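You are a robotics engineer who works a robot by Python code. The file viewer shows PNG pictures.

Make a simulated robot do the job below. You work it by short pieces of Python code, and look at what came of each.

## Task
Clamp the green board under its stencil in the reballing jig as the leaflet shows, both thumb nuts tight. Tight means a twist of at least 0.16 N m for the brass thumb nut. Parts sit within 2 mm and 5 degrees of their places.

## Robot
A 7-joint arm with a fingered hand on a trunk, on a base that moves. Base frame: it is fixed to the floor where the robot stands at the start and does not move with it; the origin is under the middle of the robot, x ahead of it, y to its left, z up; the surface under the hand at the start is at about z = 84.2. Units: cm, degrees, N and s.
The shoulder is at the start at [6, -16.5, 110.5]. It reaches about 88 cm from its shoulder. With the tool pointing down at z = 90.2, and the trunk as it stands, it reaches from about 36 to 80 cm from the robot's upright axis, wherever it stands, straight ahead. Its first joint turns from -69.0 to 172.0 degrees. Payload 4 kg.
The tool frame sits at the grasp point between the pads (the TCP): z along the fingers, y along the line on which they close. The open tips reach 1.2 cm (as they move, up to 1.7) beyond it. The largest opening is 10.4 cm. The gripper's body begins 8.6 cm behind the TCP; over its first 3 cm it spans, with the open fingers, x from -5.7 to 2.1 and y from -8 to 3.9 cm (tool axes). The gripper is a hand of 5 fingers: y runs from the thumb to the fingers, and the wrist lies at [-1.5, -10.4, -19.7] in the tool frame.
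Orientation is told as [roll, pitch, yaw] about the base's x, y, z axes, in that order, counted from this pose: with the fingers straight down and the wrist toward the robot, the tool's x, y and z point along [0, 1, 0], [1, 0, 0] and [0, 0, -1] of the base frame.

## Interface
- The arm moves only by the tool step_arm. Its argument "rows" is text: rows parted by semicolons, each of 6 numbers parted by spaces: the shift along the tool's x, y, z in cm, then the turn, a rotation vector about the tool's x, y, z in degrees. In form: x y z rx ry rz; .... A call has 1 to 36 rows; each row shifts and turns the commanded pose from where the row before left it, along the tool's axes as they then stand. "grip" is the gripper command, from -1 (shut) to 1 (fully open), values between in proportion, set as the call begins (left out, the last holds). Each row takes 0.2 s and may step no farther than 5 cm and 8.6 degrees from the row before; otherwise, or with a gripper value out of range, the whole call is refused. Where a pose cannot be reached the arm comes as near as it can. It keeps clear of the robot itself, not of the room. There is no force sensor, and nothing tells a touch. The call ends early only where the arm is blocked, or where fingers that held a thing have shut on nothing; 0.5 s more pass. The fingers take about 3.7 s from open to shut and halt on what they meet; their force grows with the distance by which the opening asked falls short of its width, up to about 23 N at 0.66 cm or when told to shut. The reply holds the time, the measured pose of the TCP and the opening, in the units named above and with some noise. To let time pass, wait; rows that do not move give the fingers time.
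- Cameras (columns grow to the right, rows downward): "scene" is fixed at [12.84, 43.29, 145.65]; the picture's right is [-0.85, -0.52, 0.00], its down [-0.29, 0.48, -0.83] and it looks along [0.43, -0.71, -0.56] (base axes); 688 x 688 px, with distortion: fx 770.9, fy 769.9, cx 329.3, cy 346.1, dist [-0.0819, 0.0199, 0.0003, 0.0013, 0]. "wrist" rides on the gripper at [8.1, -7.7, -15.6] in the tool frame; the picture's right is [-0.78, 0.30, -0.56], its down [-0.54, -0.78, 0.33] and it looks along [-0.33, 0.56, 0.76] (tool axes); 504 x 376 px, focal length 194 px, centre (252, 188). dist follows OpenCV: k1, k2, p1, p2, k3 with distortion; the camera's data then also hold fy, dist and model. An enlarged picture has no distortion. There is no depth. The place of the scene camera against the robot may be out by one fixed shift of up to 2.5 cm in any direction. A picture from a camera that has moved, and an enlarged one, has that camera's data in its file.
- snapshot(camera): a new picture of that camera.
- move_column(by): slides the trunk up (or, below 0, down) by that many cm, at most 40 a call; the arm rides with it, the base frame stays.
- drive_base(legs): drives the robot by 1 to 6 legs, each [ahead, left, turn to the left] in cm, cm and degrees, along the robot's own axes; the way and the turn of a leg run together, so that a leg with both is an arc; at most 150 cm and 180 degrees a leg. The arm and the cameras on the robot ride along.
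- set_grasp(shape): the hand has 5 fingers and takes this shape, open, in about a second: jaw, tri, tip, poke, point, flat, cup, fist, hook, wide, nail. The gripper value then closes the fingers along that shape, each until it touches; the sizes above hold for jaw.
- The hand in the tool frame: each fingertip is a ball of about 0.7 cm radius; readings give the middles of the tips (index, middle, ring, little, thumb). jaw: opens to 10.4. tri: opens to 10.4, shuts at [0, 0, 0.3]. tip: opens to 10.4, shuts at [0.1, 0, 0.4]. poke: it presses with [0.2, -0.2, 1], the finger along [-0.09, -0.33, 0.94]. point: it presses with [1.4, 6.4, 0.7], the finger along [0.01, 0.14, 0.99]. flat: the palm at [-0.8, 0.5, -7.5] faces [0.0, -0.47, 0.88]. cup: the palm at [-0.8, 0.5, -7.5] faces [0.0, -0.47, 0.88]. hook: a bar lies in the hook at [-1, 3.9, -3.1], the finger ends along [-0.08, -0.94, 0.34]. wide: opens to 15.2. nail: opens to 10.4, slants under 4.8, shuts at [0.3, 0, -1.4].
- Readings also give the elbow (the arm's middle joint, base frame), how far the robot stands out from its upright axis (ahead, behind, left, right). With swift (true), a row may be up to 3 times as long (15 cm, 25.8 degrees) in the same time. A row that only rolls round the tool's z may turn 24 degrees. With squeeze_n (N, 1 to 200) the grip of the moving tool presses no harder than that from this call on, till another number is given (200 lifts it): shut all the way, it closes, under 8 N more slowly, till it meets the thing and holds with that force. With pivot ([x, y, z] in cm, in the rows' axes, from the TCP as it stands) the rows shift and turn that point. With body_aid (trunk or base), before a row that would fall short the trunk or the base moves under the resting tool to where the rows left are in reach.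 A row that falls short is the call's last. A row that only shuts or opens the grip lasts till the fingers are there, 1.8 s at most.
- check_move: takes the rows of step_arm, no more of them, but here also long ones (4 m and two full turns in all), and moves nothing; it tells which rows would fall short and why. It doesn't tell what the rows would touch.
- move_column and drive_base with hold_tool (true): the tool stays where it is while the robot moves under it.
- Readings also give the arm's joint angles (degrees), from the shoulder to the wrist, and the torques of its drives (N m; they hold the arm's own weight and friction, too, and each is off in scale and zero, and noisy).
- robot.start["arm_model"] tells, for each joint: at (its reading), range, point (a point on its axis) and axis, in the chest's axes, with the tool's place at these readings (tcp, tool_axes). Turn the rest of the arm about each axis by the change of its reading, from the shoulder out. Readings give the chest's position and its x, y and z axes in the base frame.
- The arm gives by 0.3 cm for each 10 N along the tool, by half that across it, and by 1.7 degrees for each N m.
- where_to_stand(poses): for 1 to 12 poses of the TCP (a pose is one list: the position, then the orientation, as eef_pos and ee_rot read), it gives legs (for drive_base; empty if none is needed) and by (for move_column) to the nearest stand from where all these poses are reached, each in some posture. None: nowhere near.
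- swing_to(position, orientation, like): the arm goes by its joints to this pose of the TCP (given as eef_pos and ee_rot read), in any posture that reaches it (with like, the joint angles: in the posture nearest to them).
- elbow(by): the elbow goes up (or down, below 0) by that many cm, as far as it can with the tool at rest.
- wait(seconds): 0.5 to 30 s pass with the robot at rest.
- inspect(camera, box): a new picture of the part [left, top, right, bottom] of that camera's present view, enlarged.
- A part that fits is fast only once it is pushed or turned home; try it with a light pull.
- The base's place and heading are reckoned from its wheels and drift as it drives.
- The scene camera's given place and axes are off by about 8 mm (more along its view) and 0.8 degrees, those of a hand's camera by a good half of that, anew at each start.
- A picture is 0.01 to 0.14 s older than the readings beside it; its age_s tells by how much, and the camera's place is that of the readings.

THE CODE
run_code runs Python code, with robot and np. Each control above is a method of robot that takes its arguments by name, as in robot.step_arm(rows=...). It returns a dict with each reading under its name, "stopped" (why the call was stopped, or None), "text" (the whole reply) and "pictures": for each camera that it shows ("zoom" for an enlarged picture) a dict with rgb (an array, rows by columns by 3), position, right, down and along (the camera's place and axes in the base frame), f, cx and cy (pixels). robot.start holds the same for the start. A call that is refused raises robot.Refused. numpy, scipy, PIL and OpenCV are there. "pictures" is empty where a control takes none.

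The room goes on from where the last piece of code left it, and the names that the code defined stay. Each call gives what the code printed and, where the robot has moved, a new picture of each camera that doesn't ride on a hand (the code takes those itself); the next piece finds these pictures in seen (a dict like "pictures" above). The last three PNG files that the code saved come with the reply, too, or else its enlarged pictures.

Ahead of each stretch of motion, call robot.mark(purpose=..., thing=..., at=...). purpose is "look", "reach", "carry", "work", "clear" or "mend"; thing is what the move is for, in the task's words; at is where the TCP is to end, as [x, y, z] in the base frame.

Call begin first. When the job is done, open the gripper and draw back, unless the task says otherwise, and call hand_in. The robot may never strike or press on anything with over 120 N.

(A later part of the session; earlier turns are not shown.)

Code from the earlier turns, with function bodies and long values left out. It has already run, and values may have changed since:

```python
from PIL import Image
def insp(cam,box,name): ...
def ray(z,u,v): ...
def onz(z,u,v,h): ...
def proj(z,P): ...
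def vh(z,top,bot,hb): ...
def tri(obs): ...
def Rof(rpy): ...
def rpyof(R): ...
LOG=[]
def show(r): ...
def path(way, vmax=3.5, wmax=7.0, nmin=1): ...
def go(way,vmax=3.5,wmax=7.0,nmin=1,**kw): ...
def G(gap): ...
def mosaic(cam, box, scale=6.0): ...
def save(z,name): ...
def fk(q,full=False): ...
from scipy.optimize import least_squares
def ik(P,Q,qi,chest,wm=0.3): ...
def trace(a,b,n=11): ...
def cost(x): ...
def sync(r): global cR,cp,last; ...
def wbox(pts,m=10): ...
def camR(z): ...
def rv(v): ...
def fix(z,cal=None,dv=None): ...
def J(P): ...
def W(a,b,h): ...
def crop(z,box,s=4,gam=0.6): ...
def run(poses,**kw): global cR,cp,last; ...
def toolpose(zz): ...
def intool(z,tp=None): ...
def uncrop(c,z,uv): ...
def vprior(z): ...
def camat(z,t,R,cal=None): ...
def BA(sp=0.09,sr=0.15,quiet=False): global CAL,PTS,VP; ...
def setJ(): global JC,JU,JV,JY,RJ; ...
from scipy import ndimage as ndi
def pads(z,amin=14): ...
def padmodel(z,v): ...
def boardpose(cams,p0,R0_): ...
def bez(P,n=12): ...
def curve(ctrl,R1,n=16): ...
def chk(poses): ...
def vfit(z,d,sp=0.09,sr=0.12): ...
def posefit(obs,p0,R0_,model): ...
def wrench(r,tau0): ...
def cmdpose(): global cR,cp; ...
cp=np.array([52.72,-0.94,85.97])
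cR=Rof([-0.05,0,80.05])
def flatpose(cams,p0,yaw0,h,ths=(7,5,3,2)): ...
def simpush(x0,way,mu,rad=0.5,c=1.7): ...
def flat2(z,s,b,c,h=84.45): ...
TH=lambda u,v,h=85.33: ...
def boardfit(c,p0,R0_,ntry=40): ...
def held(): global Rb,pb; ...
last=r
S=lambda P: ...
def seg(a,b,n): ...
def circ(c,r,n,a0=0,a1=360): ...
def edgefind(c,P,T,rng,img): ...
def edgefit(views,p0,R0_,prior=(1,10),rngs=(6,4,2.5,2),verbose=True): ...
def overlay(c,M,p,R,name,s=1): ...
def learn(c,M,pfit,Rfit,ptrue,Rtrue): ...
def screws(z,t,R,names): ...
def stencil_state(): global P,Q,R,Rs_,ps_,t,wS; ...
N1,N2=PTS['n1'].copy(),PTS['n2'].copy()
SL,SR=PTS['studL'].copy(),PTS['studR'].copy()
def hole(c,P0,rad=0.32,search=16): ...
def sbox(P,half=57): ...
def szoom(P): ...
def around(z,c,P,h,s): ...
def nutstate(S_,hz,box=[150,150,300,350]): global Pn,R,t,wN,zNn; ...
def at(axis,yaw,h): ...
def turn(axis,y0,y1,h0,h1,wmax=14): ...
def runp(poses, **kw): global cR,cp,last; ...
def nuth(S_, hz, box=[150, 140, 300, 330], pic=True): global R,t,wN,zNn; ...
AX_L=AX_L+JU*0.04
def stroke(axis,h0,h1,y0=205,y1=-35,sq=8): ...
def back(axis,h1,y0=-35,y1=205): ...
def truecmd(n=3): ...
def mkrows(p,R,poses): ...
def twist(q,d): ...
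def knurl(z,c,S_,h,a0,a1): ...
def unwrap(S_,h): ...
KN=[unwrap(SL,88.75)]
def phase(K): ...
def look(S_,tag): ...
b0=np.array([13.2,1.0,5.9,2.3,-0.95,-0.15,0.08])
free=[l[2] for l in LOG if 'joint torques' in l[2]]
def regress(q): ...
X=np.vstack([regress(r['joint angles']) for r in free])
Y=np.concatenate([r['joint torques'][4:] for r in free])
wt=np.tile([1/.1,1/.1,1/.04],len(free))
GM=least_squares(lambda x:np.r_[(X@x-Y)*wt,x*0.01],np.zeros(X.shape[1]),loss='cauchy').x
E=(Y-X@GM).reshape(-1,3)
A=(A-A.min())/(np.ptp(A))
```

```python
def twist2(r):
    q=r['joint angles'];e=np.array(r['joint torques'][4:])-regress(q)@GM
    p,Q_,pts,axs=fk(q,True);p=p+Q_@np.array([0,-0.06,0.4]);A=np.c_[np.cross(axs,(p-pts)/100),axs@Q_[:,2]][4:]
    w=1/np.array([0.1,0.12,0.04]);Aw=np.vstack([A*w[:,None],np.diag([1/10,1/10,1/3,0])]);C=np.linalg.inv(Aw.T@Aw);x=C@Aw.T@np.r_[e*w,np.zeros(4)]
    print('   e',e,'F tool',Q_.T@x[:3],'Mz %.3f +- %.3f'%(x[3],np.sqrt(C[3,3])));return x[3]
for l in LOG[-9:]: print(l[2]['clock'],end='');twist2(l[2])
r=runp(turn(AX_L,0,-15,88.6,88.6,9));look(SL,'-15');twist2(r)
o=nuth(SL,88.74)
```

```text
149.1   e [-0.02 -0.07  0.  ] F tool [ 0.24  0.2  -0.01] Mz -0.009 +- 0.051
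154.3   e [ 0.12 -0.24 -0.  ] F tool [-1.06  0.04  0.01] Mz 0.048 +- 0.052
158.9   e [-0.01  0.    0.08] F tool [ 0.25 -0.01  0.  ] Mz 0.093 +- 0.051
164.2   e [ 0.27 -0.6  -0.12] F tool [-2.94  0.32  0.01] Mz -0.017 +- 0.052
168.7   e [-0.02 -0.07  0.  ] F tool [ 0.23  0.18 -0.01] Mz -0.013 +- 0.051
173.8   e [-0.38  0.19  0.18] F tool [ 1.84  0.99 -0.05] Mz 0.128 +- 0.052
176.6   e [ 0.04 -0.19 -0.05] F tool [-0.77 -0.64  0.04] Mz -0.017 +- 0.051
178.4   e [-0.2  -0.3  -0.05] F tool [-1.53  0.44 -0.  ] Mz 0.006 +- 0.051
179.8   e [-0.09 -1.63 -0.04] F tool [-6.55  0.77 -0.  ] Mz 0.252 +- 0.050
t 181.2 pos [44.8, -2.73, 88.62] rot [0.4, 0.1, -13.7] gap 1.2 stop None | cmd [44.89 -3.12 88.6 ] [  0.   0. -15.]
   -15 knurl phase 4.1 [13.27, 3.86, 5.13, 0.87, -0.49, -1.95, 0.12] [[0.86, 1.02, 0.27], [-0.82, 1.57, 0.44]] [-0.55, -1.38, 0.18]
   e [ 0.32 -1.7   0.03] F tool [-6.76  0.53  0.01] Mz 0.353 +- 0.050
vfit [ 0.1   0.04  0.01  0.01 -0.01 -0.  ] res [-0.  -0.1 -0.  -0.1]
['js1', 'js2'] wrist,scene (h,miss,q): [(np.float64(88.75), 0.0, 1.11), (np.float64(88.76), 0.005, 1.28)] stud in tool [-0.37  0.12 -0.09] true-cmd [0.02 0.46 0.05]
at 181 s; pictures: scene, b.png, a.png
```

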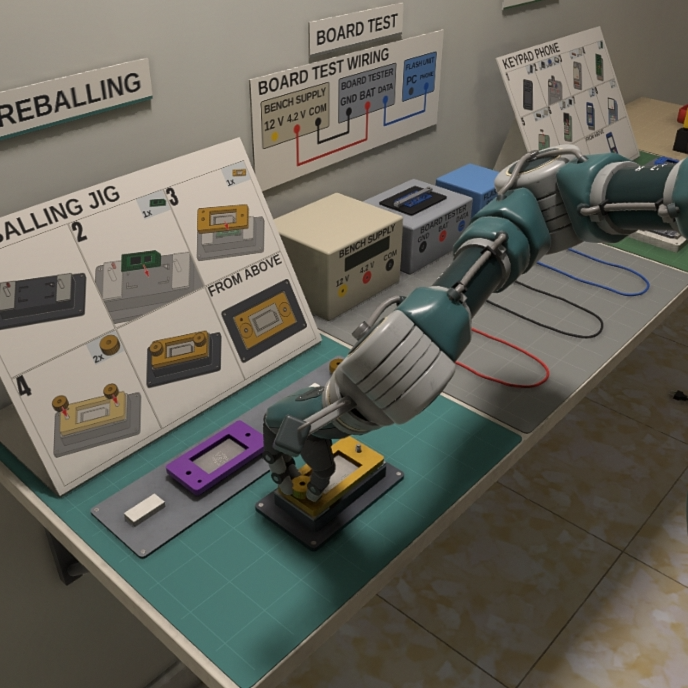

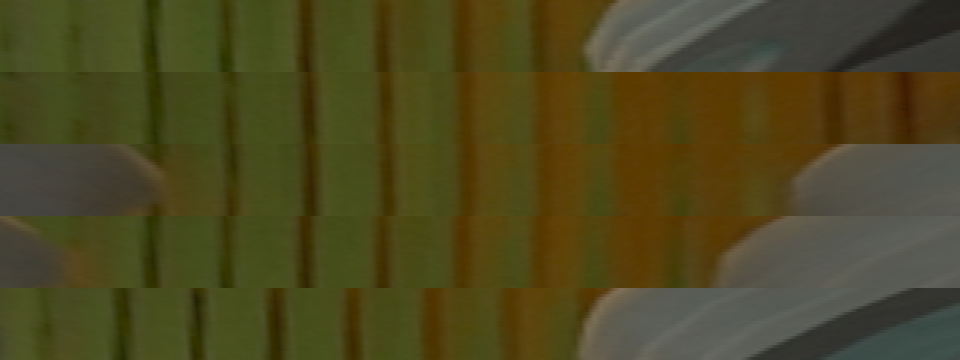

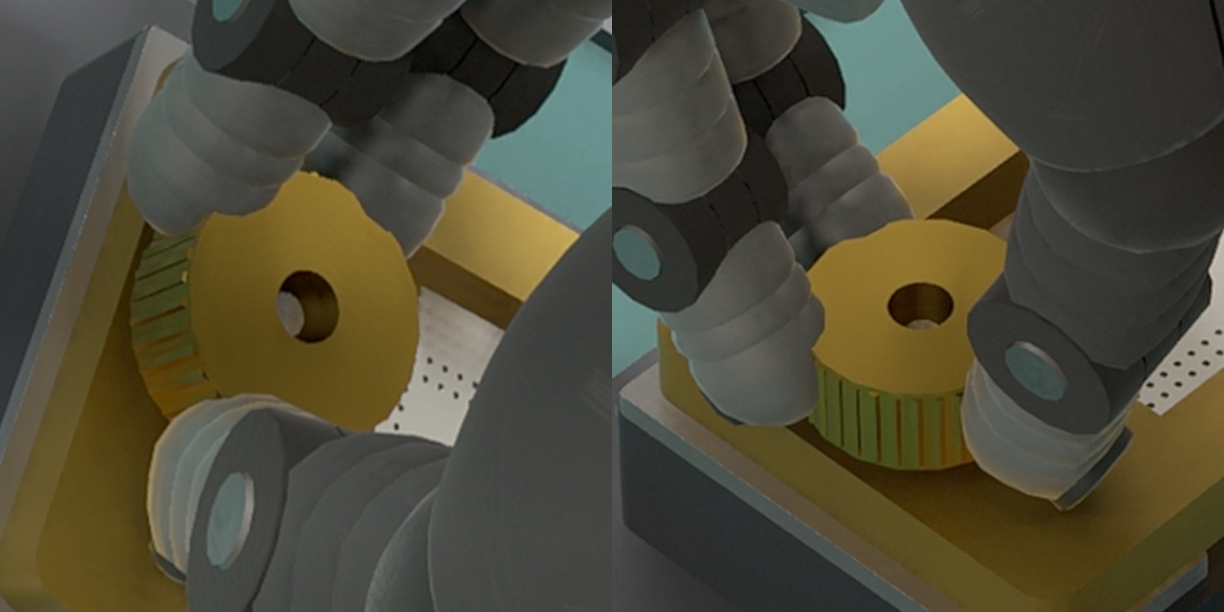

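```python
robot.mark(purpose='clear',thing='brass thumb nut',at=(cp+[0,0,2.4]).tolist())
c0=cp.copy()
r=run([(c0,cR),(c0+[0,0,0.5],cR),(c0+[0,0,1.4],cR),(c0+[0.15,-0.3,2.4],cR)],grip=G(3.8));look(SL,'released')
RN=Rof([0,0,30]);g=N2.copy();g[2]=85.8
robot.mark(purpose='reach',thing='second brass thumb nut',at=g.tolist())
ps=path(curve([cp+[1.5,-4,2.2],g+[-0.7,1.7,7],g+[0,0,5],g+[0,0,1.4]],RN),vmax=3,wmax=7.5)
print(np.array([np.r_[J(p),rpyof(Q_)[2]] for p,Q_ in ps]))
if chk(ps+[(g,RN)]):
    r=run(ps);print(r['fingertips'],r['joint angles'],r['joint torques'])
w40=mosaic('wrist',[150,170,310,340]);save(w40,'a.png')
z40=szoom(SL);save(z40,'c.png')
```

```text
t 184.0 pos [45.07, -3.42, 91.02] rot [0.2, 0.1, -14.8] gap 3.93 stop None | cmd [45.04 -3.42 91.  ] [  0.   0. -15.]
   released knurl phase -4.8 [13.85, 0.29, 6.14, 2.13, -0.76, -0.32, 0.07] [[0.82, 2.65, 0.43], [-0.89, 2.58, 0.4]] [0.03, -2.65, 0.27]
[[  3.14   0.73  91.38 -12.83]
 [  1.81   1.59  91.74 -10.32]
 [  0.1    2.71  92.03  -7.63]
 [ -1.92   4.07  92.23  -4.77]
 [ -4.18   5.59  92.32  -1.75]
 [ -6.59   7.23  92.3    1.47]
 [ -9.04   8.89  92.14   4.91]
 [-11.42  10.52  91.81   8.69]
 [-13.63  12.03  91.26  12.89]
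 [-15.5   13.3   90.35  17.97]
 [-16.56  14.01  89.17  23.1 ]
 [-16.91  14.25  88.07  27.16]
 [-16.96  14.29  87.2   30.  ]]
every row is in reach
t 187.4 pos [55.2, -26.43, 87.2] rot [0.0, -0.1, 30.2] gap 3.93 stop None | cmd [ 55.12 -26.64  87.2 ] [ 0.  0. 30.]
[[0.82, 2.65, 0.43], [-0.89, 2.58, 0.4], [-2.54, -0.7, -5.57], [-3.71, -0.82, -6.28], [0.03, -2.65, 0.27]] [76.0, 66.0, -101.5, 96.2, 77.8, -29.6, 4.6] [12.5, 2.43, 7.43, 0.57, -0.17, 0.62, 0.14]
at 187 s; pictures: scene, b.png, a.png, c.png
```

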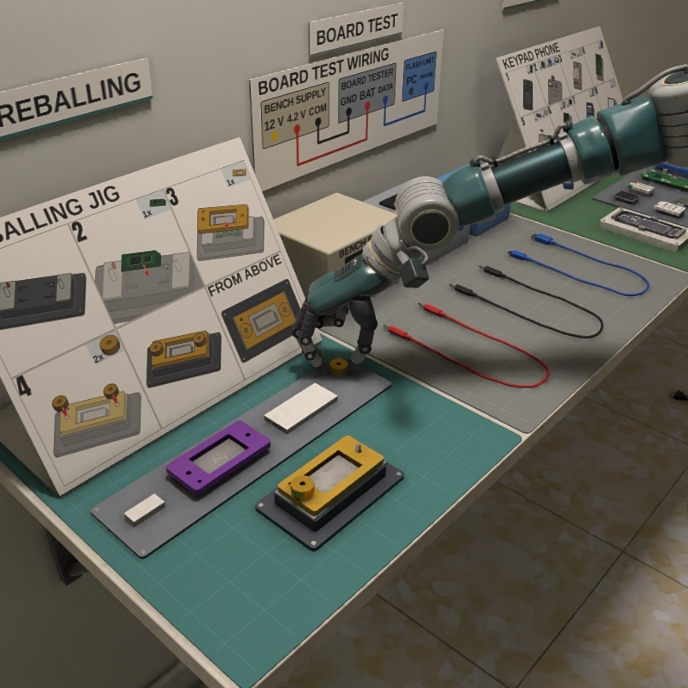

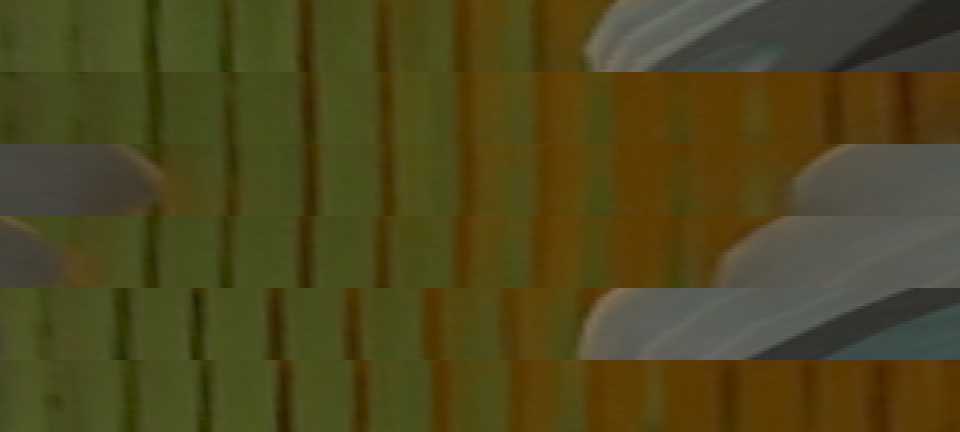

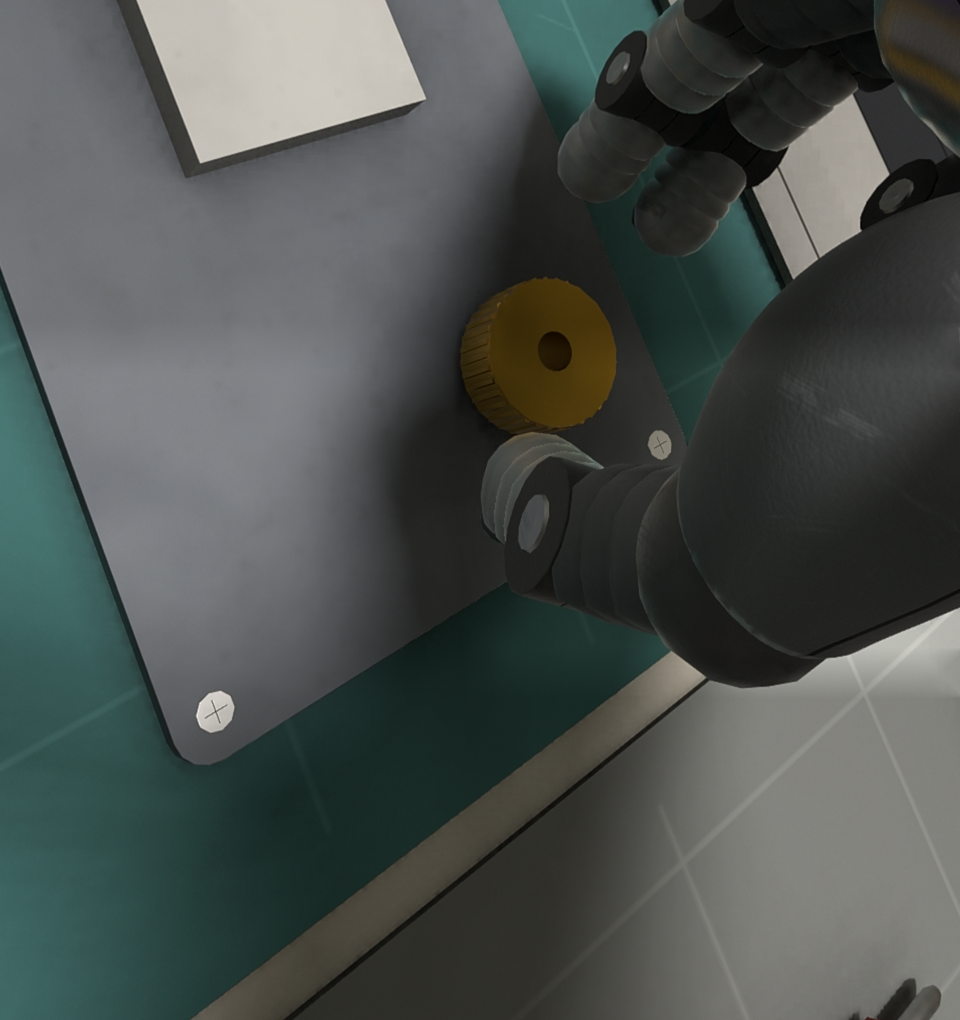

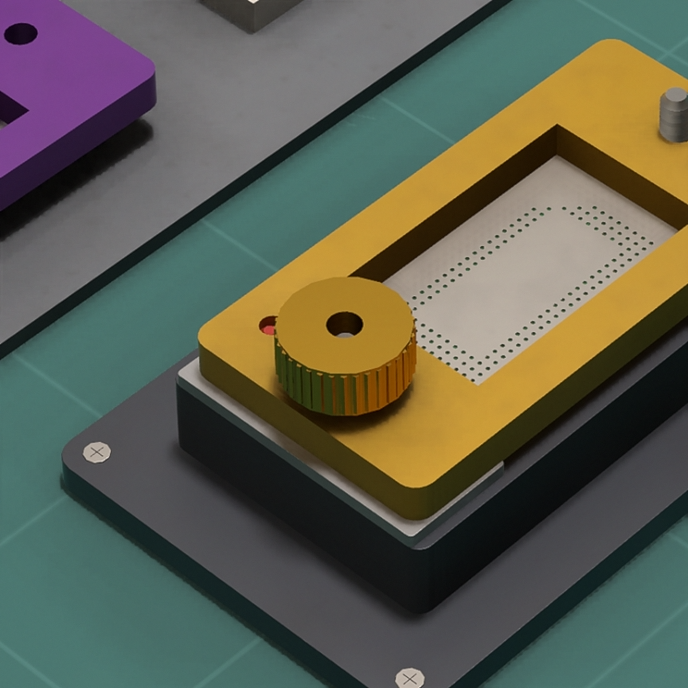

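```python
t,R=vfit(w40,dict(ts3=(216,711),n2=(555,351),ts4=(660,444.5)))
off=t-cp;print('off',off,rpyof(R))
g=N2-RN@np.array([-0.01,-0.05,0])-off*0.9;g[2]=85.80-off[2]*0.9
r=go([(g,RN)],vmax=0.8)
r=run([(cp,cR)]*2,grip=-1,squeeze_n=6);print(r['fingertips'],r['joint torques'])
w41=mosaic('wrist',[195,185,290,275]);Tn=intool(w41);a,q=hole(Tn,np.array([-0.01,-0.05,-0.13]));print('nut in tool',onz(Tn,*a,-0.13),q)
robot.mark(purpose='carry',thing='second brass thumb nut',at=[float(SR[0]),float(SR[1]),89.05])
R2=Rof([0,0,150]);g=SR+[0,0,1.62]-R2@np.array([-0.01,-0.06,-0.1])+[-0.07,-0.06,0]
ps=path(curve([cp+[0,0,7],g+[3,-4,4],g+[0,-0.3,2.5],g],R2),vmax=2.2,wmax=8)
print(np.array([np.r_[J(p),rpyof(Q_)[2]] for p,Q_ in ps]))
if 1<r['finger_gap']<2.2 and chk(ps):
    r=run(ps);print(r['fingertips'],r['joint angles'],r['joint torques'])
w42=mosaic('wrist',[100,120,300,350]);save(w42,'a.png')
z42=szoom(SR);cz=around(z42,fix(z42),SR+[0,0,1],220,2.2);save(cz,'b.png')
```

```text
vfit [ 0.06  0.03  0.04 -0.05  0.02  0.01] res [ 0.3  0.1 -0.6 -1.   0.3  0.9]
off [0.19 0.16 0.03] [-0.07  0.04 30.24]
t 188.3 pos [55.1, -26.65, 85.71] rot [0.0, -0.1, 30.2] gap 3.93 stop None | cmd [ 54.98 -26.75  85.78] [ 0.  0. 30.]
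t 190.4 pos [55.1, -26.68, 85.72] rot [0.0, -0.1, 30.2] gap 1.72 stop None | cmd [ 54.98 -26.75  85.78] [ 0.  0. 30.]
[[0.79, 1.28, 0.28], [-0.87, 1.42, 0.48], [-2.46, -0.8, -6.09], [-3.61, -0.77, -6.62], [-0.07, -1.86, 0.34]] [12.86, 2.58, 7.13, 0.4, -0.05, 0.71, 0.07]
nut in tool [-0.1  -0.11 -0.13] 0.7218331
[[-17.02  14.09  86.36  32.69]
 [-16.93  13.98  87.11  36.17]
 [-16.68  13.7   87.92  40.42]
 [-16.3   13.26  88.81  45.4 ]
 [-15.68  12.56  89.65  51.04]
 [-14.88  11.64  90.44  57.27]
 [-13.91  10.52  91.14  64.  ]
 [-12.79   9.23  91.71  71.13]
 [-11.59   7.85  92.12  78.56]
 [-10.36   6.44  92.39  86.17]
 [ -9.18   5.09  92.5   93.83]
 [ -8.09   3.84  92.46 101.44]
 [ -7.14   2.76  92.31 108.87]
 [ -6.35   1.87  92.07 116.  ]
 [ -5.72   1.17  91.76 122.73]
 [ -5.25   0.65  91.41 128.96]
 [ -4.92   0.3   91.06 134.6 ]
 [ -4.72   0.1   90.7  139.58]
 [ -4.58  -0.03  90.38 143.83]
 [ -4.51  -0.08  90.1  147.31]
 [ -4.46  -0.11  89.89 150.  ]]
every row is in reach
t 195.0 pos [43.29, -11.73, 90.06] rot [0.1, 0.2, 150.2] gap 1.72 stop None | cmd [ 43.23 -11.73  89.89] [  0.   0. 150.]
[[0.84, 1.26, 0.45], [-0.87, 1.42, 0.48], [-2.52, -0.62, -6.24], [-3.59, -0.7, -6.77], [-0.13, -1.86, 0.29]] [75.4, 42.3, -94.0, 91.3, 114.8, -84.9, -105.5] [16.24, 1.29, 6.54, 0.82, 0.63, -0.36, 0.15]
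at 195 s; pictures: scene, a.png, b.png
```

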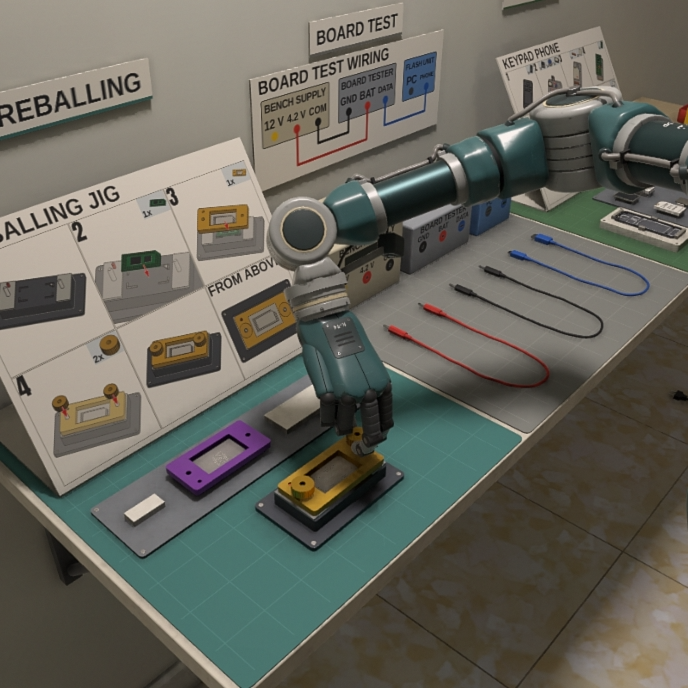

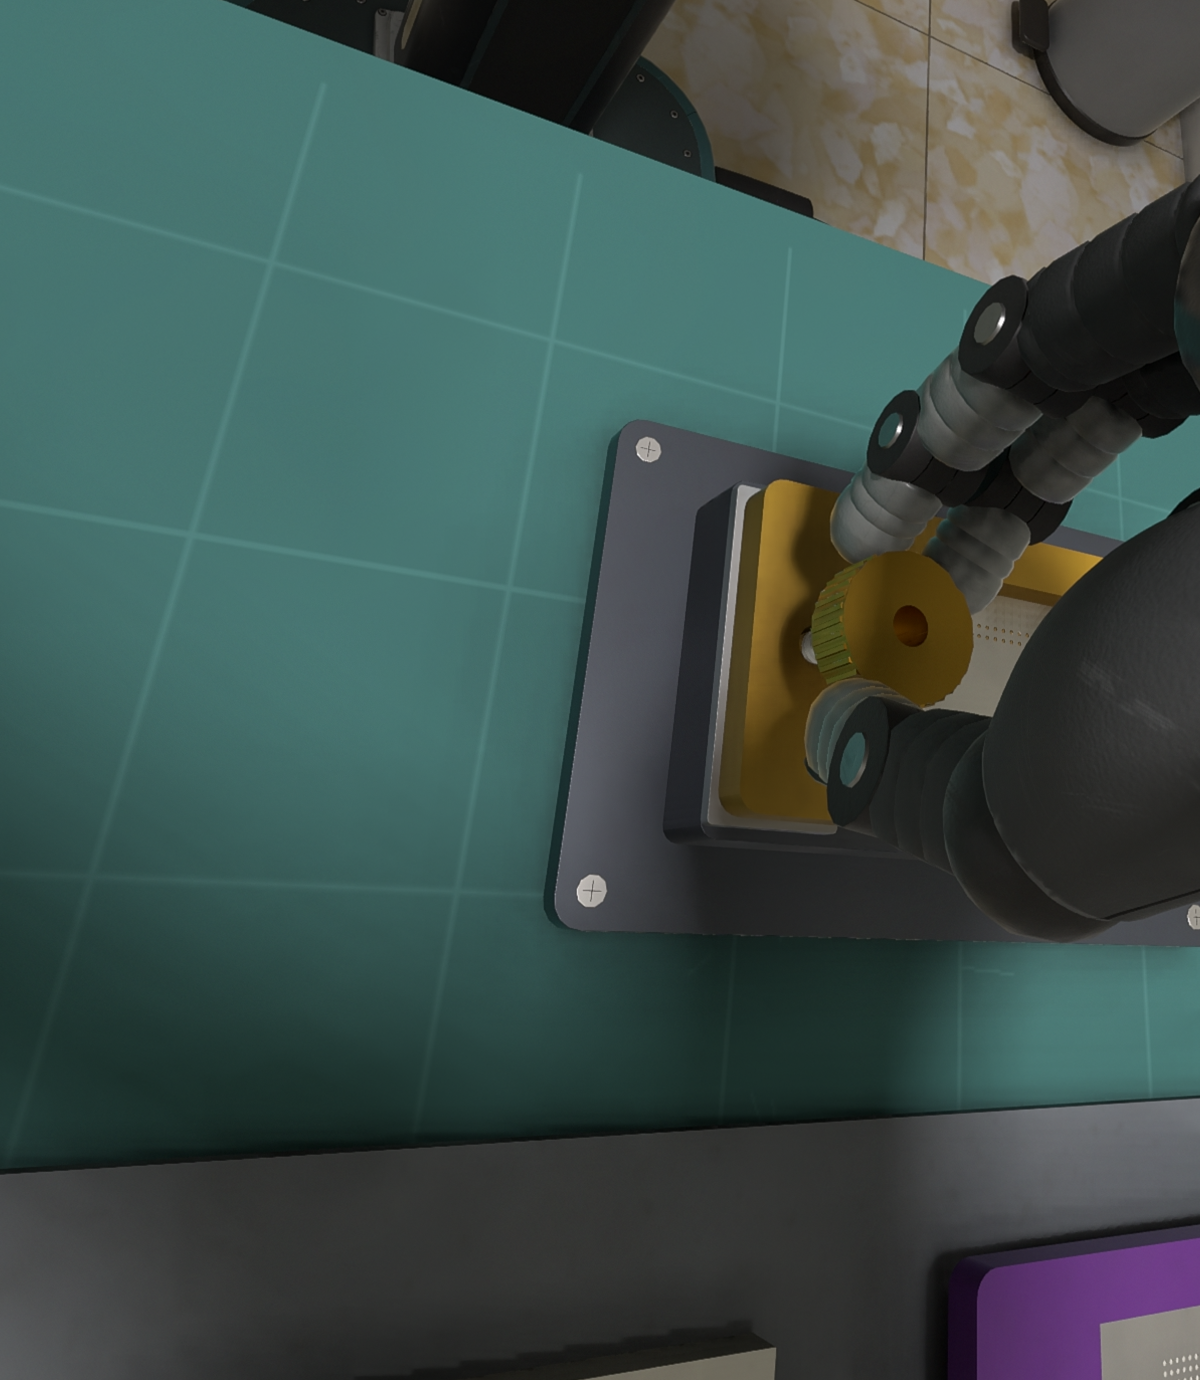

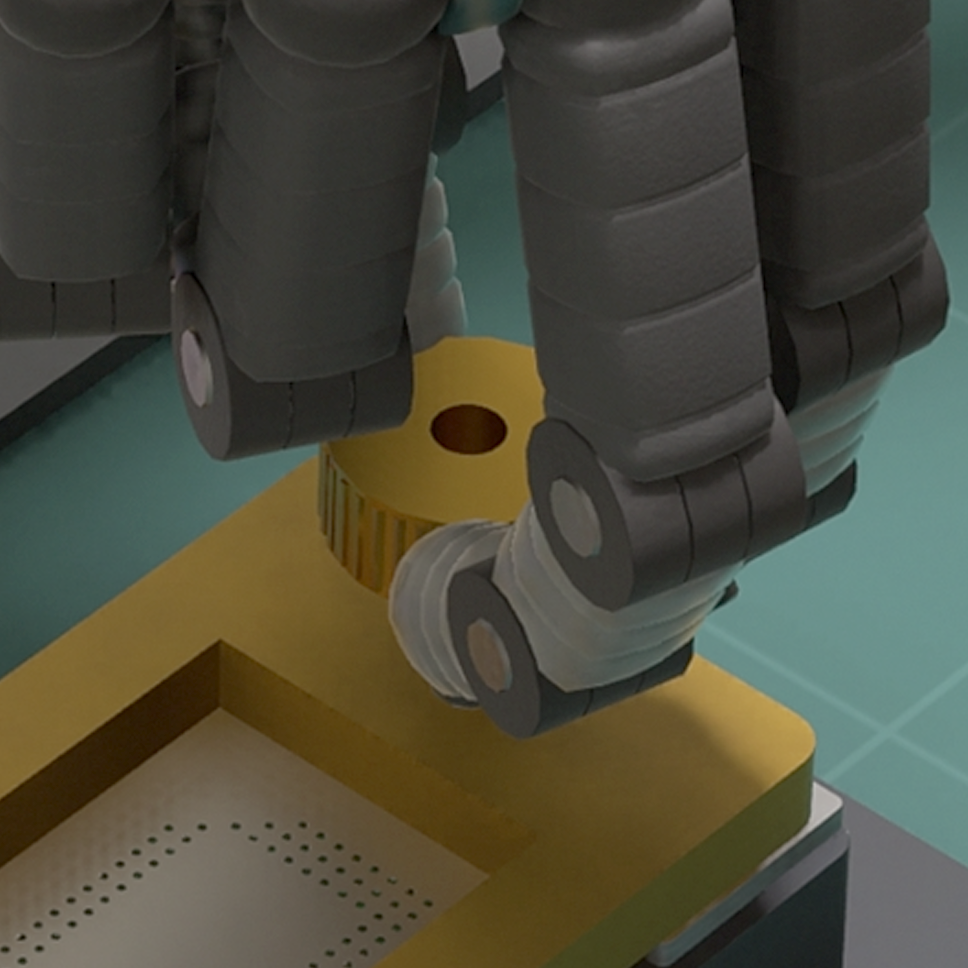

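```python
t,R=vfit(w42,dict(js3=(648.5,449.5),js4=(591.5,890.5),js2=(1196,917)))
Pn,e=tri([(camat(w42,t,R),(910,626)),(fix(cz),(468.5,429))]);print('tool',t,rpyof(R),'nut',J(Pn)*10,e,'in tool',R.T@(Pn-t),'stud',J(SR)*10)
d=SR-Pn;d[2]=0
if np.linalg.norm(d)<0.35 and max(e)<0.05:
    c1=cp+d;dz=Pn[2]-89.12
    r=run([(c1+[0,0,-0.05],cR),(c1+[0,0,-0.2],cR)]+[(c1+[0,0,-dz*k],cR) for k in (0.45,0.7,0.9,1.0)]);print(r['joint torques'],r['fingertips'])
    nutstate(SR,89.2,[170,150,310,300])
```

```text
vfit [ 0.02  0.12 -0.03 -0.07  0.03  0.01] res [-0.1 -0.2  0.4  0.2 -0.4  0.1]
tool [ 43.37 -11.6   89.92] [  0.14   0.24 150.28] nut [-42.22   0.77 900.46] [0.02, 0.02] in tool [-0.1  -0.05 -0.12] stud [-44.     0.05 883.67]
t 196.5 pos [43.06, -11.78, 89.01] rot [0.1, 0.2, 150.1] gap 1.73 stop None | cmd [ 43.13 -11.89  88.96] [  0.   0. 150.]
[14.92, 2.23, 6.32, 0.96, 0.27, -0.32, 0.09] [[0.84, 1.26, 0.45], [-0.87, 1.42, 0.48], [-2.52, -0.62, -6.24], [-3.59, -0.7, -6.77], [-0.13, -1.86, 0.29]]
vfit [ 0.11 -0.04 -0.01 -0.06  0.01 -0.01] res [-0.2  0.2 -0.1 -0.3  0.2  0.2]
['js2', 'js3', 'js4'] q 1.04 1.66 tool [-45.27  -0.85 890.09] [  0.09   0.22 150.13] nut [-44.03   0.01 891.78] [0.0, 0.0] in tool [-0.15 -0.04 -0.17] scene-only h 89.17615693715007
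at 196 s; pictures: scene, a.png
```

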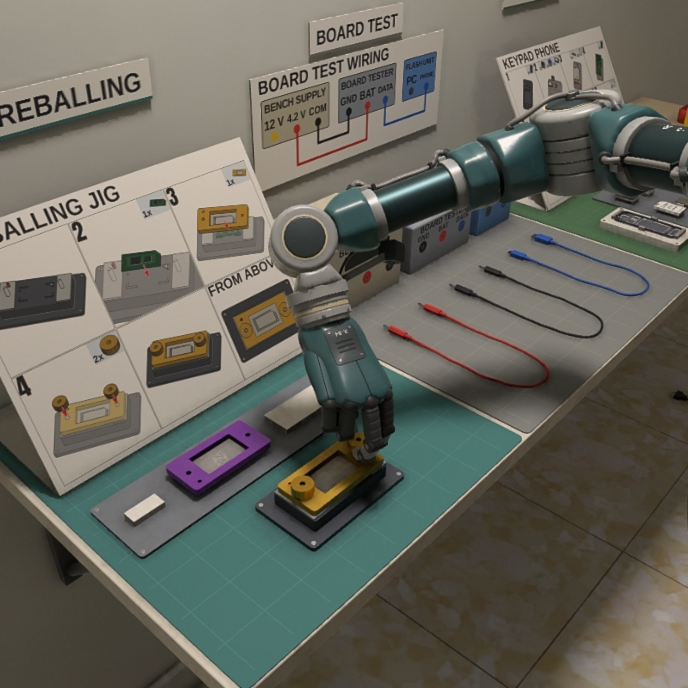

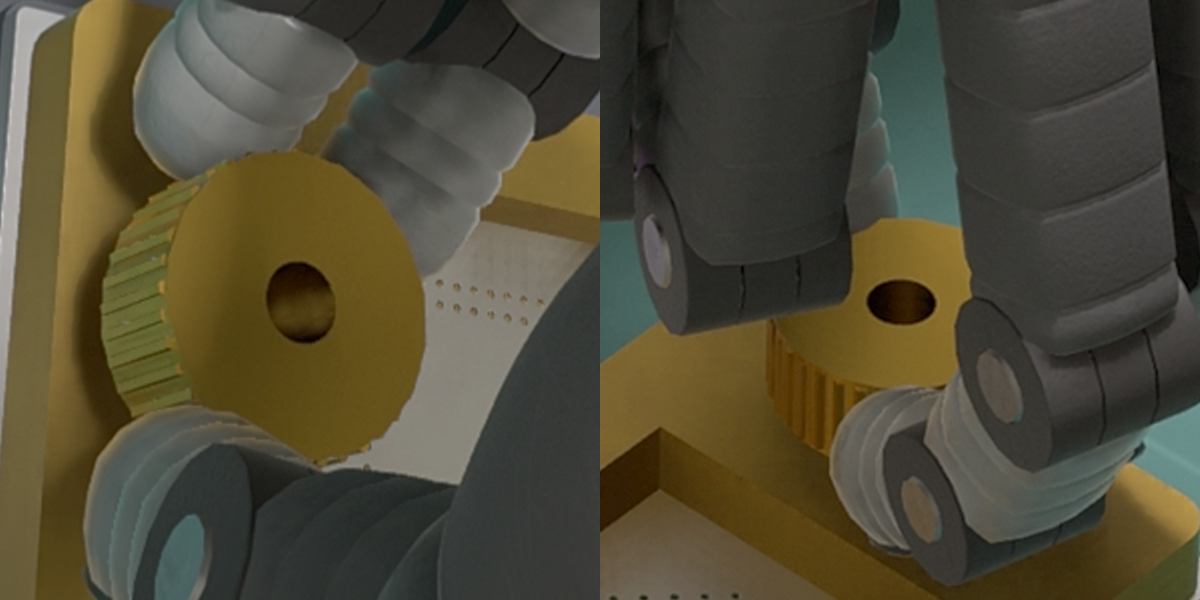

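```python
robot.mark(purpose='work',thing='second brass thumb nut',at=[float(SR[0]),float(SR[1]),88.65])
PIV=np.array([-0.1,-0.05,0]);AX_R=SR-np.array([0.08,0.08,0]);print(AX_R,cp+cR@PIV)
ps=[at(AX_R,148,88.93)]+turn(AX_R,148,-35,88.93,88.90,12)
if chk(ps):
    r=runp(ps);print(r['joint angles'],r['joint torques'],r['fingertips']);twist2(r)
    o=nuth(SR,89.125,[130,120,310,330])
```

```text
[ 43.28 -11.77  88.37] [ 43.22 -11.83  88.96]
every row is in reach
t 200.6 pos [43.47, -11.56, 89.02] rot [0.3, 0.0, -34.9] gap 1.5 stop None | cmd [ 43.38 -11.72  88.9 ] [  0.   0. -35.]
[53.0, 42.7, -81.6, 126.6, 23.7, -106.9, 110.5] [11.03, 2.86, 4.95, 3.81, -0.39, -0.36, 0.1] [[0.81, 1.3, 0.43], [-0.87, 1.42, 0.48], [-2.56, -0.37, -6.52], [-3.71, -0.62, -7.06], [-0.13, -1.86, 0.29]]
   e [ 0.38 -0.04  0.01] F tool [-0.66 -1.72  0.08] Mz 0.070 +- 0.051
vfit [ 0.03  0.02 -0.01  0.   -0.01 -0.  ] res [-0. -0.]
['js3'] wrist,scene (h,miss,q): [(np.float64(89.105), 0.018, 1.21), (np.float64(89.125), 0.012, 1.19)] stud in tool [-0.13 -0.04 -0.13] true-cmd [0.09 0.11 0.09]
at 201 s; pictures: scene, a.png
```

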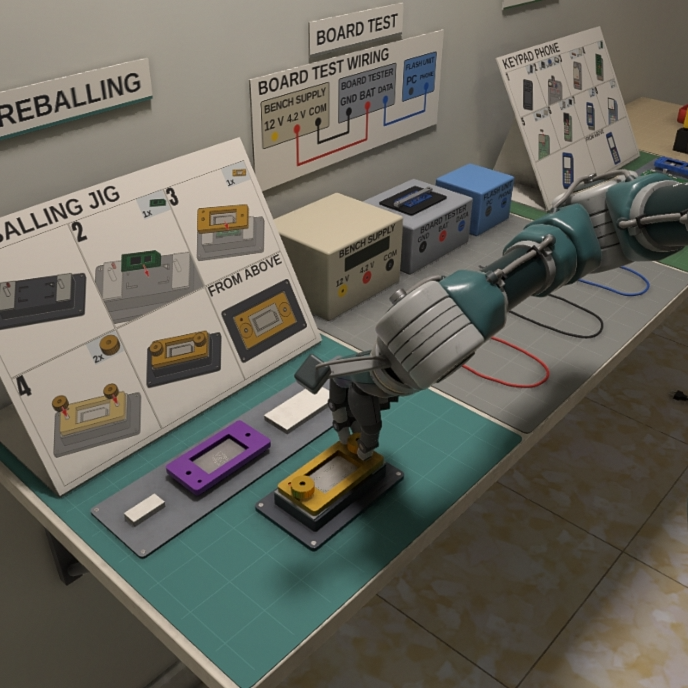

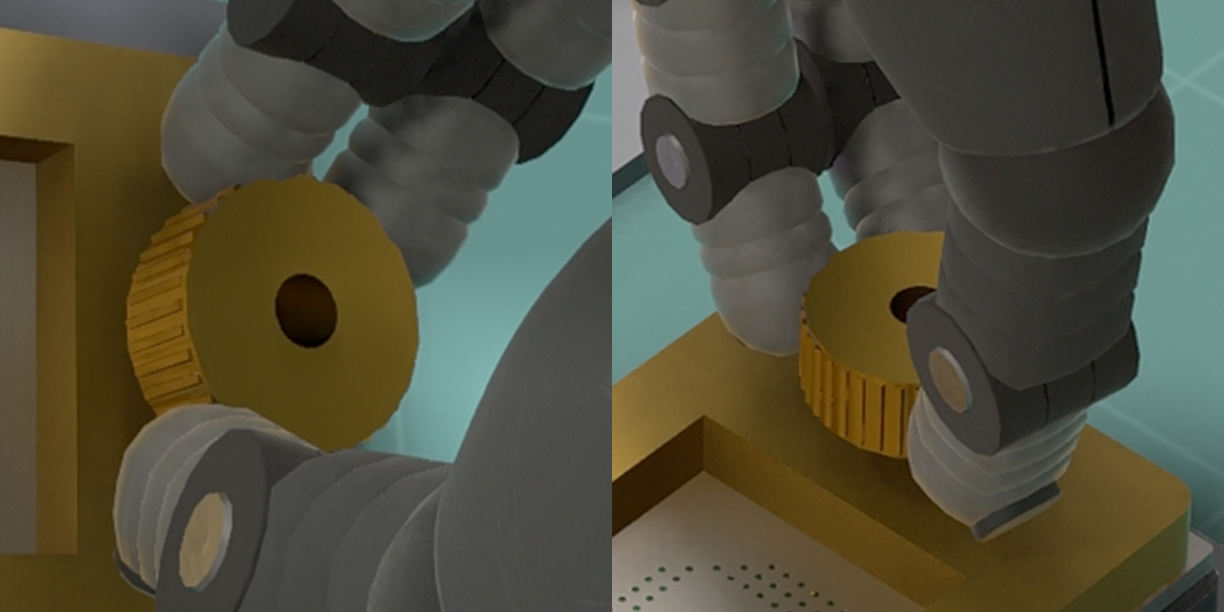

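```python
PIV=np.array([-0.01,-0.06,0]);h=89.115
for k in range(5):
    hz=max(h-0.2,88.6)
    ps=[at(AX_R,-29,(cp[2]+hz)/2),at(AX_R,-21,hz)]+turn(AX_R,-21,205,hz,hz,22)[1:]
    if not chk(ps): break
    r=runp([(cp,cR)]+ps,grip=G(3.1),squeeze_n=8)
    if r['stopped'] or 'out of reach' in r['text']: break
    r=stroke(AX_R,hz,max(hz-0.06,88.58));m=twist2(r)
    o=nuth(SR,h-0.066,[130,120,310,330])
    hn=o[0][0];print('height',hn,'step',h-hn)
    ok=0.03<h-hn<0.11 and not r['stopped'] and 'out of reach' not in r['text'] and r['fingertips'][4][0]>-0.4;h=hn
    if not ok: break
```

```text
every row is in reach
t 205.1 pos [43.31, -11.58, 89.01] rot [0.0, 0.1, -154.9] gap 2.94 stop None | cmd [ 43.23 -11.81  88.91] [   0.    0. -155.]
t 210.2 pos [43.33, -11.7, 88.82] rot [0.2, -0.2, -34.7] gap 1.66 stop None | cmd [ 43.33 -11.8   88.85] [  0.   0. -35.]
[56.3, 43.0, -85.9, 126.7, 25.0, -105.5, 113.2] [13.66, 1.47, 7.05, 2.9, -1.58, 0.22, 0.28] [[0.76, 1.54, 0.28], [-0.91, 1.44, 0.48]] [-0.05, -1.7, 0.38]
   e [-0.83  0.57  0.19] F tool [ 3.89  2.49 -0.12] Mz 0.013 +- 0.051
vfit [ 0.03 -0.01  0.   -0.   -0.    0.  ] res [ 0. -0.]
['js3'] wrist,scene (h,miss,q): [(np.float64(89.022), 0.02, 1.1), (np.float64(89.058), 0.01, 1.0)] stud in tool [ 0.04  0.05 -0.26] true-cmd [-0.03  0.11 -0.07]
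height 89.022 step 0.09299999999998931
every row is in reach
t 214.7 pos [43.27, -11.85, 88.74] rot [0.1, 0.1, -154.7] gap 3.1 stop None | cmd [ 43.23 -11.81  88.82] [   0.    0. -155.]
t 219.8 pos [43.38, -11.6, 88.8] rot [0.2, -0.3, -34.9] gap 1.48 stop None | cmd [ 43.33 -11.8   88.76] [  0.   0. -35.]
[60.1, 43.1, -90.2, 126.5, 26.8, -104.2, 116.0] [13.53, 1.74, 7.03, 2.46, -1.58, -0.09, 0.27] [[0.86, 1.34, 0.39], [-0.88, 1.41, 0.33]] [-0.04, -1.71, 0.34]
   e [-0.84  0.29  0.18] F tool [ 2.99  2.95 -0.13] Mz 0.036 +- 0.051
vfit [ 0.04 -0.03  0.02 -0.   -0.    0.01] res [ 0. -0.]
['js3'] wrist,scene (h,miss,q): [(np.float64(88.95), 0.013, 1.05), (np.float64(88.992), 0.009, 0.88)] stud in tool [-0.02  0.03 -0.18] true-cmd [0.02 0.13 0.01]
height 88.95 step 0.07200000000000273
every row is in reach
t 224.4 pos [43.25, -11.66, 88.85] rot [0.1, -0.1, -154.9] gap 2.99 stop None | cmd [ 43.23 -11.81  88.75] [   0.    0. -155.]
t 229.4 pos [43.32, -11.56, 88.73] rot [0.5, 0.0, -34.6] gap 1.45 stop None | cmd [ 43.33 -11.8   88.69] [  0.   0. -35.]
[58.6, 43.3, -88.6, 126.7, 26.1, -104.2, 115.0] [13.17, 1.6, 6.74, 2.8, -1.22, 0.22, 0.28] [[0.92, 1.38, 0.44], [-0.85, 1.47, 0.45]] [-0.05, -1.61, 0.26]
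   e [-0.47  0.59  0.2 ] F tool [ 3.44  0.7  -0.03] Mz 0.069 +- 0.051
vfit [ 0.04 -0.   -0.   -0.   -0.01  0.  ] res [-0. -0.]
['js3'] wrist,scene (h,miss,q): [(np.float64(88.899), 0.002, 1.01), (np.float64(88.927), 0.006, 0.96)] stud in tool [-0.05  0.08 -0.17] true-cmd [-0.01  0.2   0.02]
height 88.899 step 0.05100000000000193
every row is in reach
t 234.4 pos [43.23, -11.72, 88.72] rot [0.0, 0.2, -154.6] gap 3.18 stop None | cmd [ 43.23 -11.81  88.7 ] [   0.    0. -155.]
t 239.6 pos [43.31, -11.71, 88.57] rot [0.3, 0.1, -34.8] gap 1.59 stop None | cmd [ 43.33 -11.8   88.64] [  0.   0. -35.]
[59.7, 43.4, -89.7, 126.4, 26.9, -103.9, 115.5] [12.64, 2.58, 5.15, 2.14, -0.57, -0.72, 0.02] [[0.95, 1.25, 0.44], [-0.83, 1.4, 0.39]] [0.06, -1.83, 0.25]
   e [ 0.18 -0.34 -0.07] F tool [-1.72 -0.02  0.01] Mz -0.007 +- 0.051
vfit [ 0.1  -0.06  0.03 -0.01 -0.01  0.01] res [ 0.  -0.1]
['js3'] wrist,scene (h,miss,q): [(np.float64(88.821), 0.03, 0.92), (np.float64(88.861), 0.008, 1.0)] stud in tool [ 0.03 -0.07 -0.28] true-cmd [ 0.07  0.04 -0.08]
height 88.821 step 0.07800000000000296
every row is in reach
t 244.2 pos [43.19, -11.7, 88.67] rot [0.0, -0.1, -155.0] gap 3.13 stop None | cmd [ 43.23 -11.81  88.62] [   0.    0. -155.]
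t 249.4 pos [43.28, -11.67, 88.69] rot [0.5, 0.1, -34.9] gap 1.73 stop None | cmd [ 43.33 -11.8   88.58] [  0.   0. -35.]
[59.1, 43.3, -89.0, 126.4, 26.6, -104.0, 115.2] [12.77, 1.41, 6.24, 2.43, -1.21, -0.09, 0.24] [[0.97, 1.33, 0.39], [-0.88, 1.24, 0.42]] [-0.1, -1.87, 0.34]
   e [-0.46  0.29  0.15] F tool [ 2.21  1.32 -0.06] Mz 0.065 +- 0.051
vfit [ 0.04 -0.04  0.02 -0.01 -0.    0.01] res [ 0.  -0.1]
['js3'] wrist,scene (h,miss,q): [(np.float64(88.77), 0.014, 0.85), (np.float64(88.797), 0.011, 0.86)] stud in tool [-0.01 -0.02 -0.14] true-cmd [0.05 0.1  0.04]
height 88.77 step 0.05100000000000193
at 250 s; pictures: scene, a.png
```

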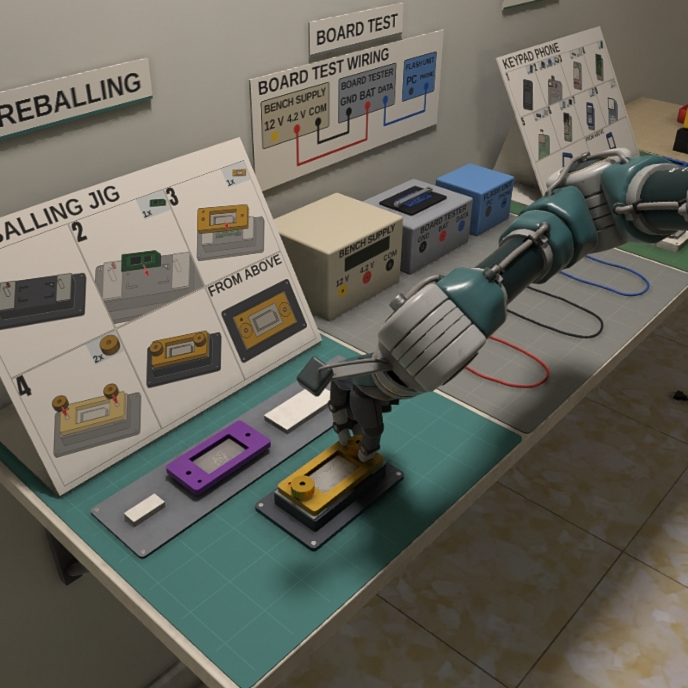

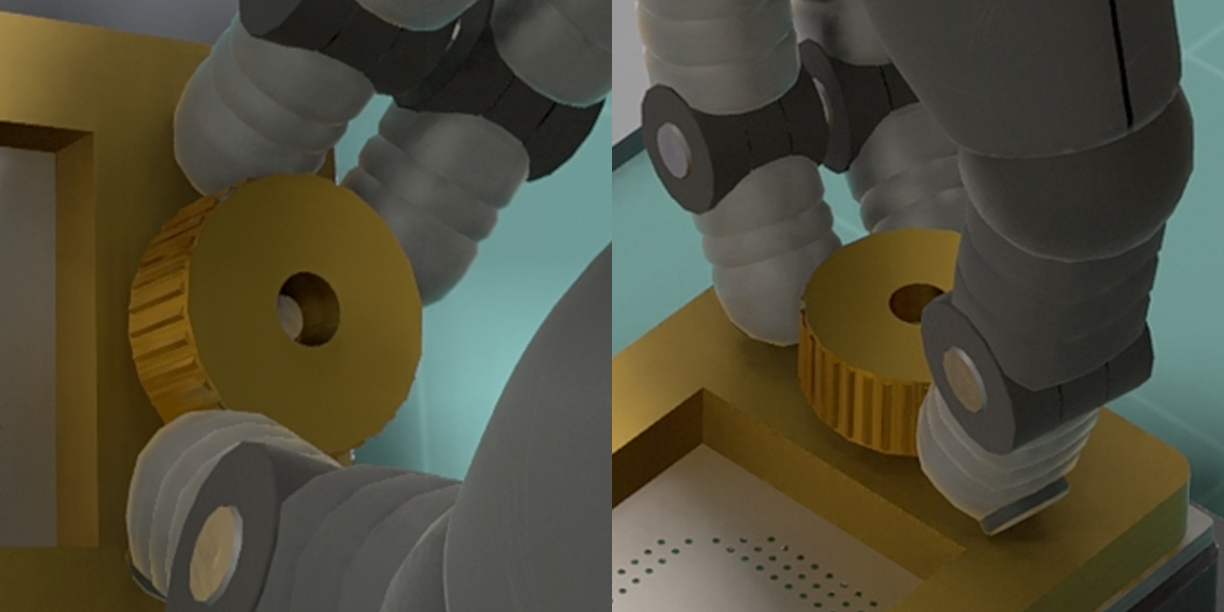

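```python
KL=KN;KN=[]
ps=turn(AX_R,-35,175,88.58,88.60,22)
if chk(ps):
    r=runp([(cp,cR)]+ps,grip=G(3.1),squeeze_n=200)
    r=runp([(cp,cR)]*2+turn(AX_R,175,25,88.6,88.58,13),grip=-1,squeeze_n=200);look(SR,'25');twist2(r)
    o=nuth(SR,88.75,[130,120,310,330])
```

```text
every row is in reach
t 254.3 pos [43.25, -11.62, 88.74] rot [0.1, 0.1, 175.3] gap 2.94 stop None | cmd [ 43.22 -11.78  88.6 ] [  0.   0. 175.]
t 258.7 pos [43.28, -11.59, 88.62] rot [0.2, -0.1, 25.6] gap 1.22 stop None | cmd [ 43.33 -11.74  88.58] [ 0.  0. 25.]
   25 knurl phase 4.5 [12.56, 3.68, 8.03, 0.52, -1.55, 0.11, 0.23] [[0.96, 1.03, 0.35], [-0.94, 1.36, 0.32]] [-0.39, -1.47, 0.26]
   e [-0.96 -0.19  0.13] F tool [-2.96  4.95 -0.2 ] Mz 0.232 +- 0.052
vfit [-0.    0.05  0.01 -0.   -0.    0.08] res [ 0.   0.   0.   0.3 -0.1 -0.4]
['js1', 'js3', 'js4'] wrist,scene (h,miss,q): [(np.float64(88.722), 0.006, 1.24), (np.float64(88.766), 0.007, 1.16)] stud in tool [-0.15  0.03 -0.16] true-cmd [-0.06  0.16  0.01]
at 259 s; pictures: scene, b.png, a.png
```

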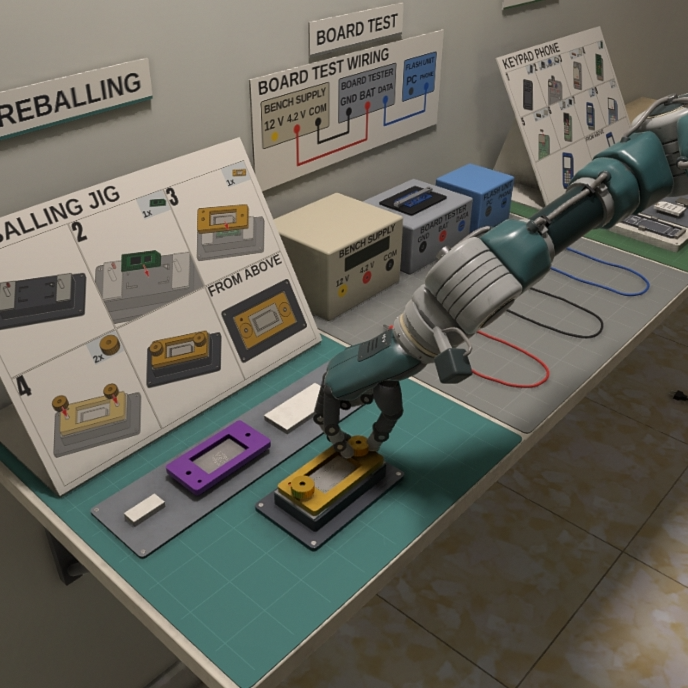

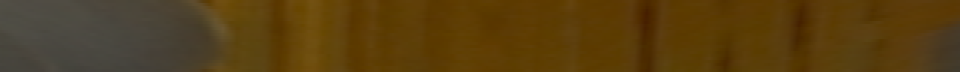

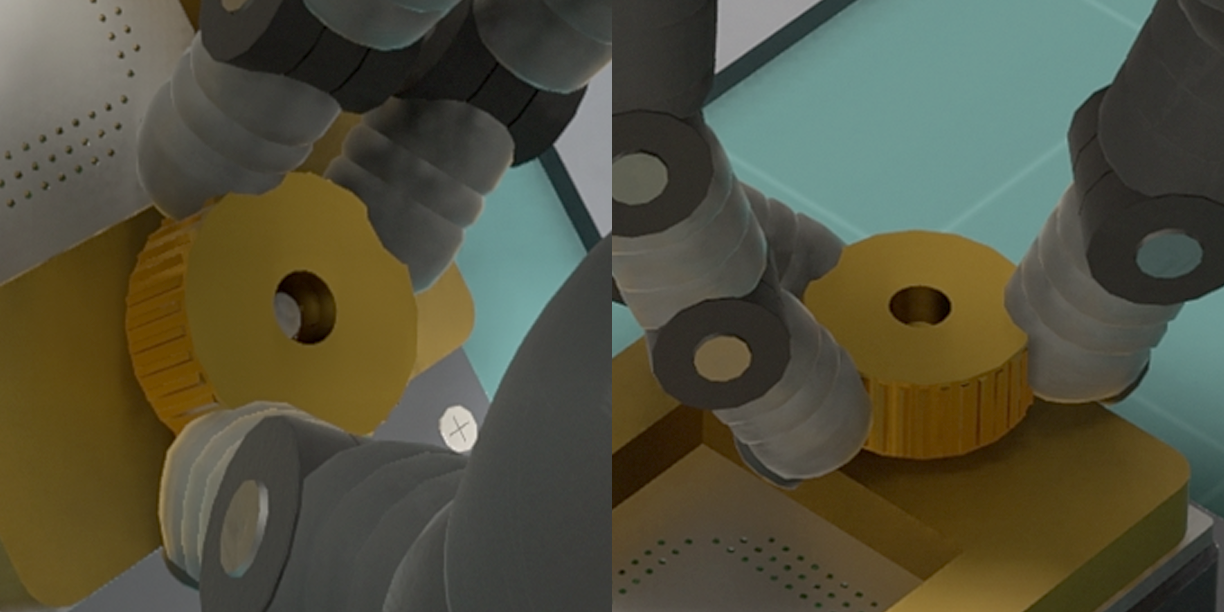

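```python
r=runp(turn(AX_R,25,5,88.58,88.58,9));look(SR,'5');twist2(r)
o=nuth(SR,88.75,[130,120,310,330])
```

```text
t 259.9 pos [43.3, -11.56, 88.62] rot [0.3, -0.4, 6.2] gap 1.22 stop None | cmd [ 43.34 -11.76  88.58] [0. 0. 5.]
   5 knurl phase -4.4 [12.3, 4.01, 7.5, 1.26, -1.63, -0.37, 0.34] [[0.96, 1.03, 0.35], [-0.94, 1.36, 0.32]] [-0.39, -1.47, 0.26]
   e [-0.86 -0.42  0.25] F tool [-1.61  4.45 -0.16] Mz 0.318 +- 0.050
vfit [ 0.    0.03  0.01  0.05 -0.02 -0.04] res [ 0.5  0.  -0.1  0.6 -0.4 -0.9]
['js2', 'js3', 'js4'] wrist,scene (h,miss,q): [(np.float64(88.727), 0.007, 1.08), (np.float64(88.762), 0.009, 1.16)] stud in tool [-0.15  0.04 -0.16] true-cmd [-0.03  0.21  0.01]
at 260 s; pictures: scene, b.png, a.png
```

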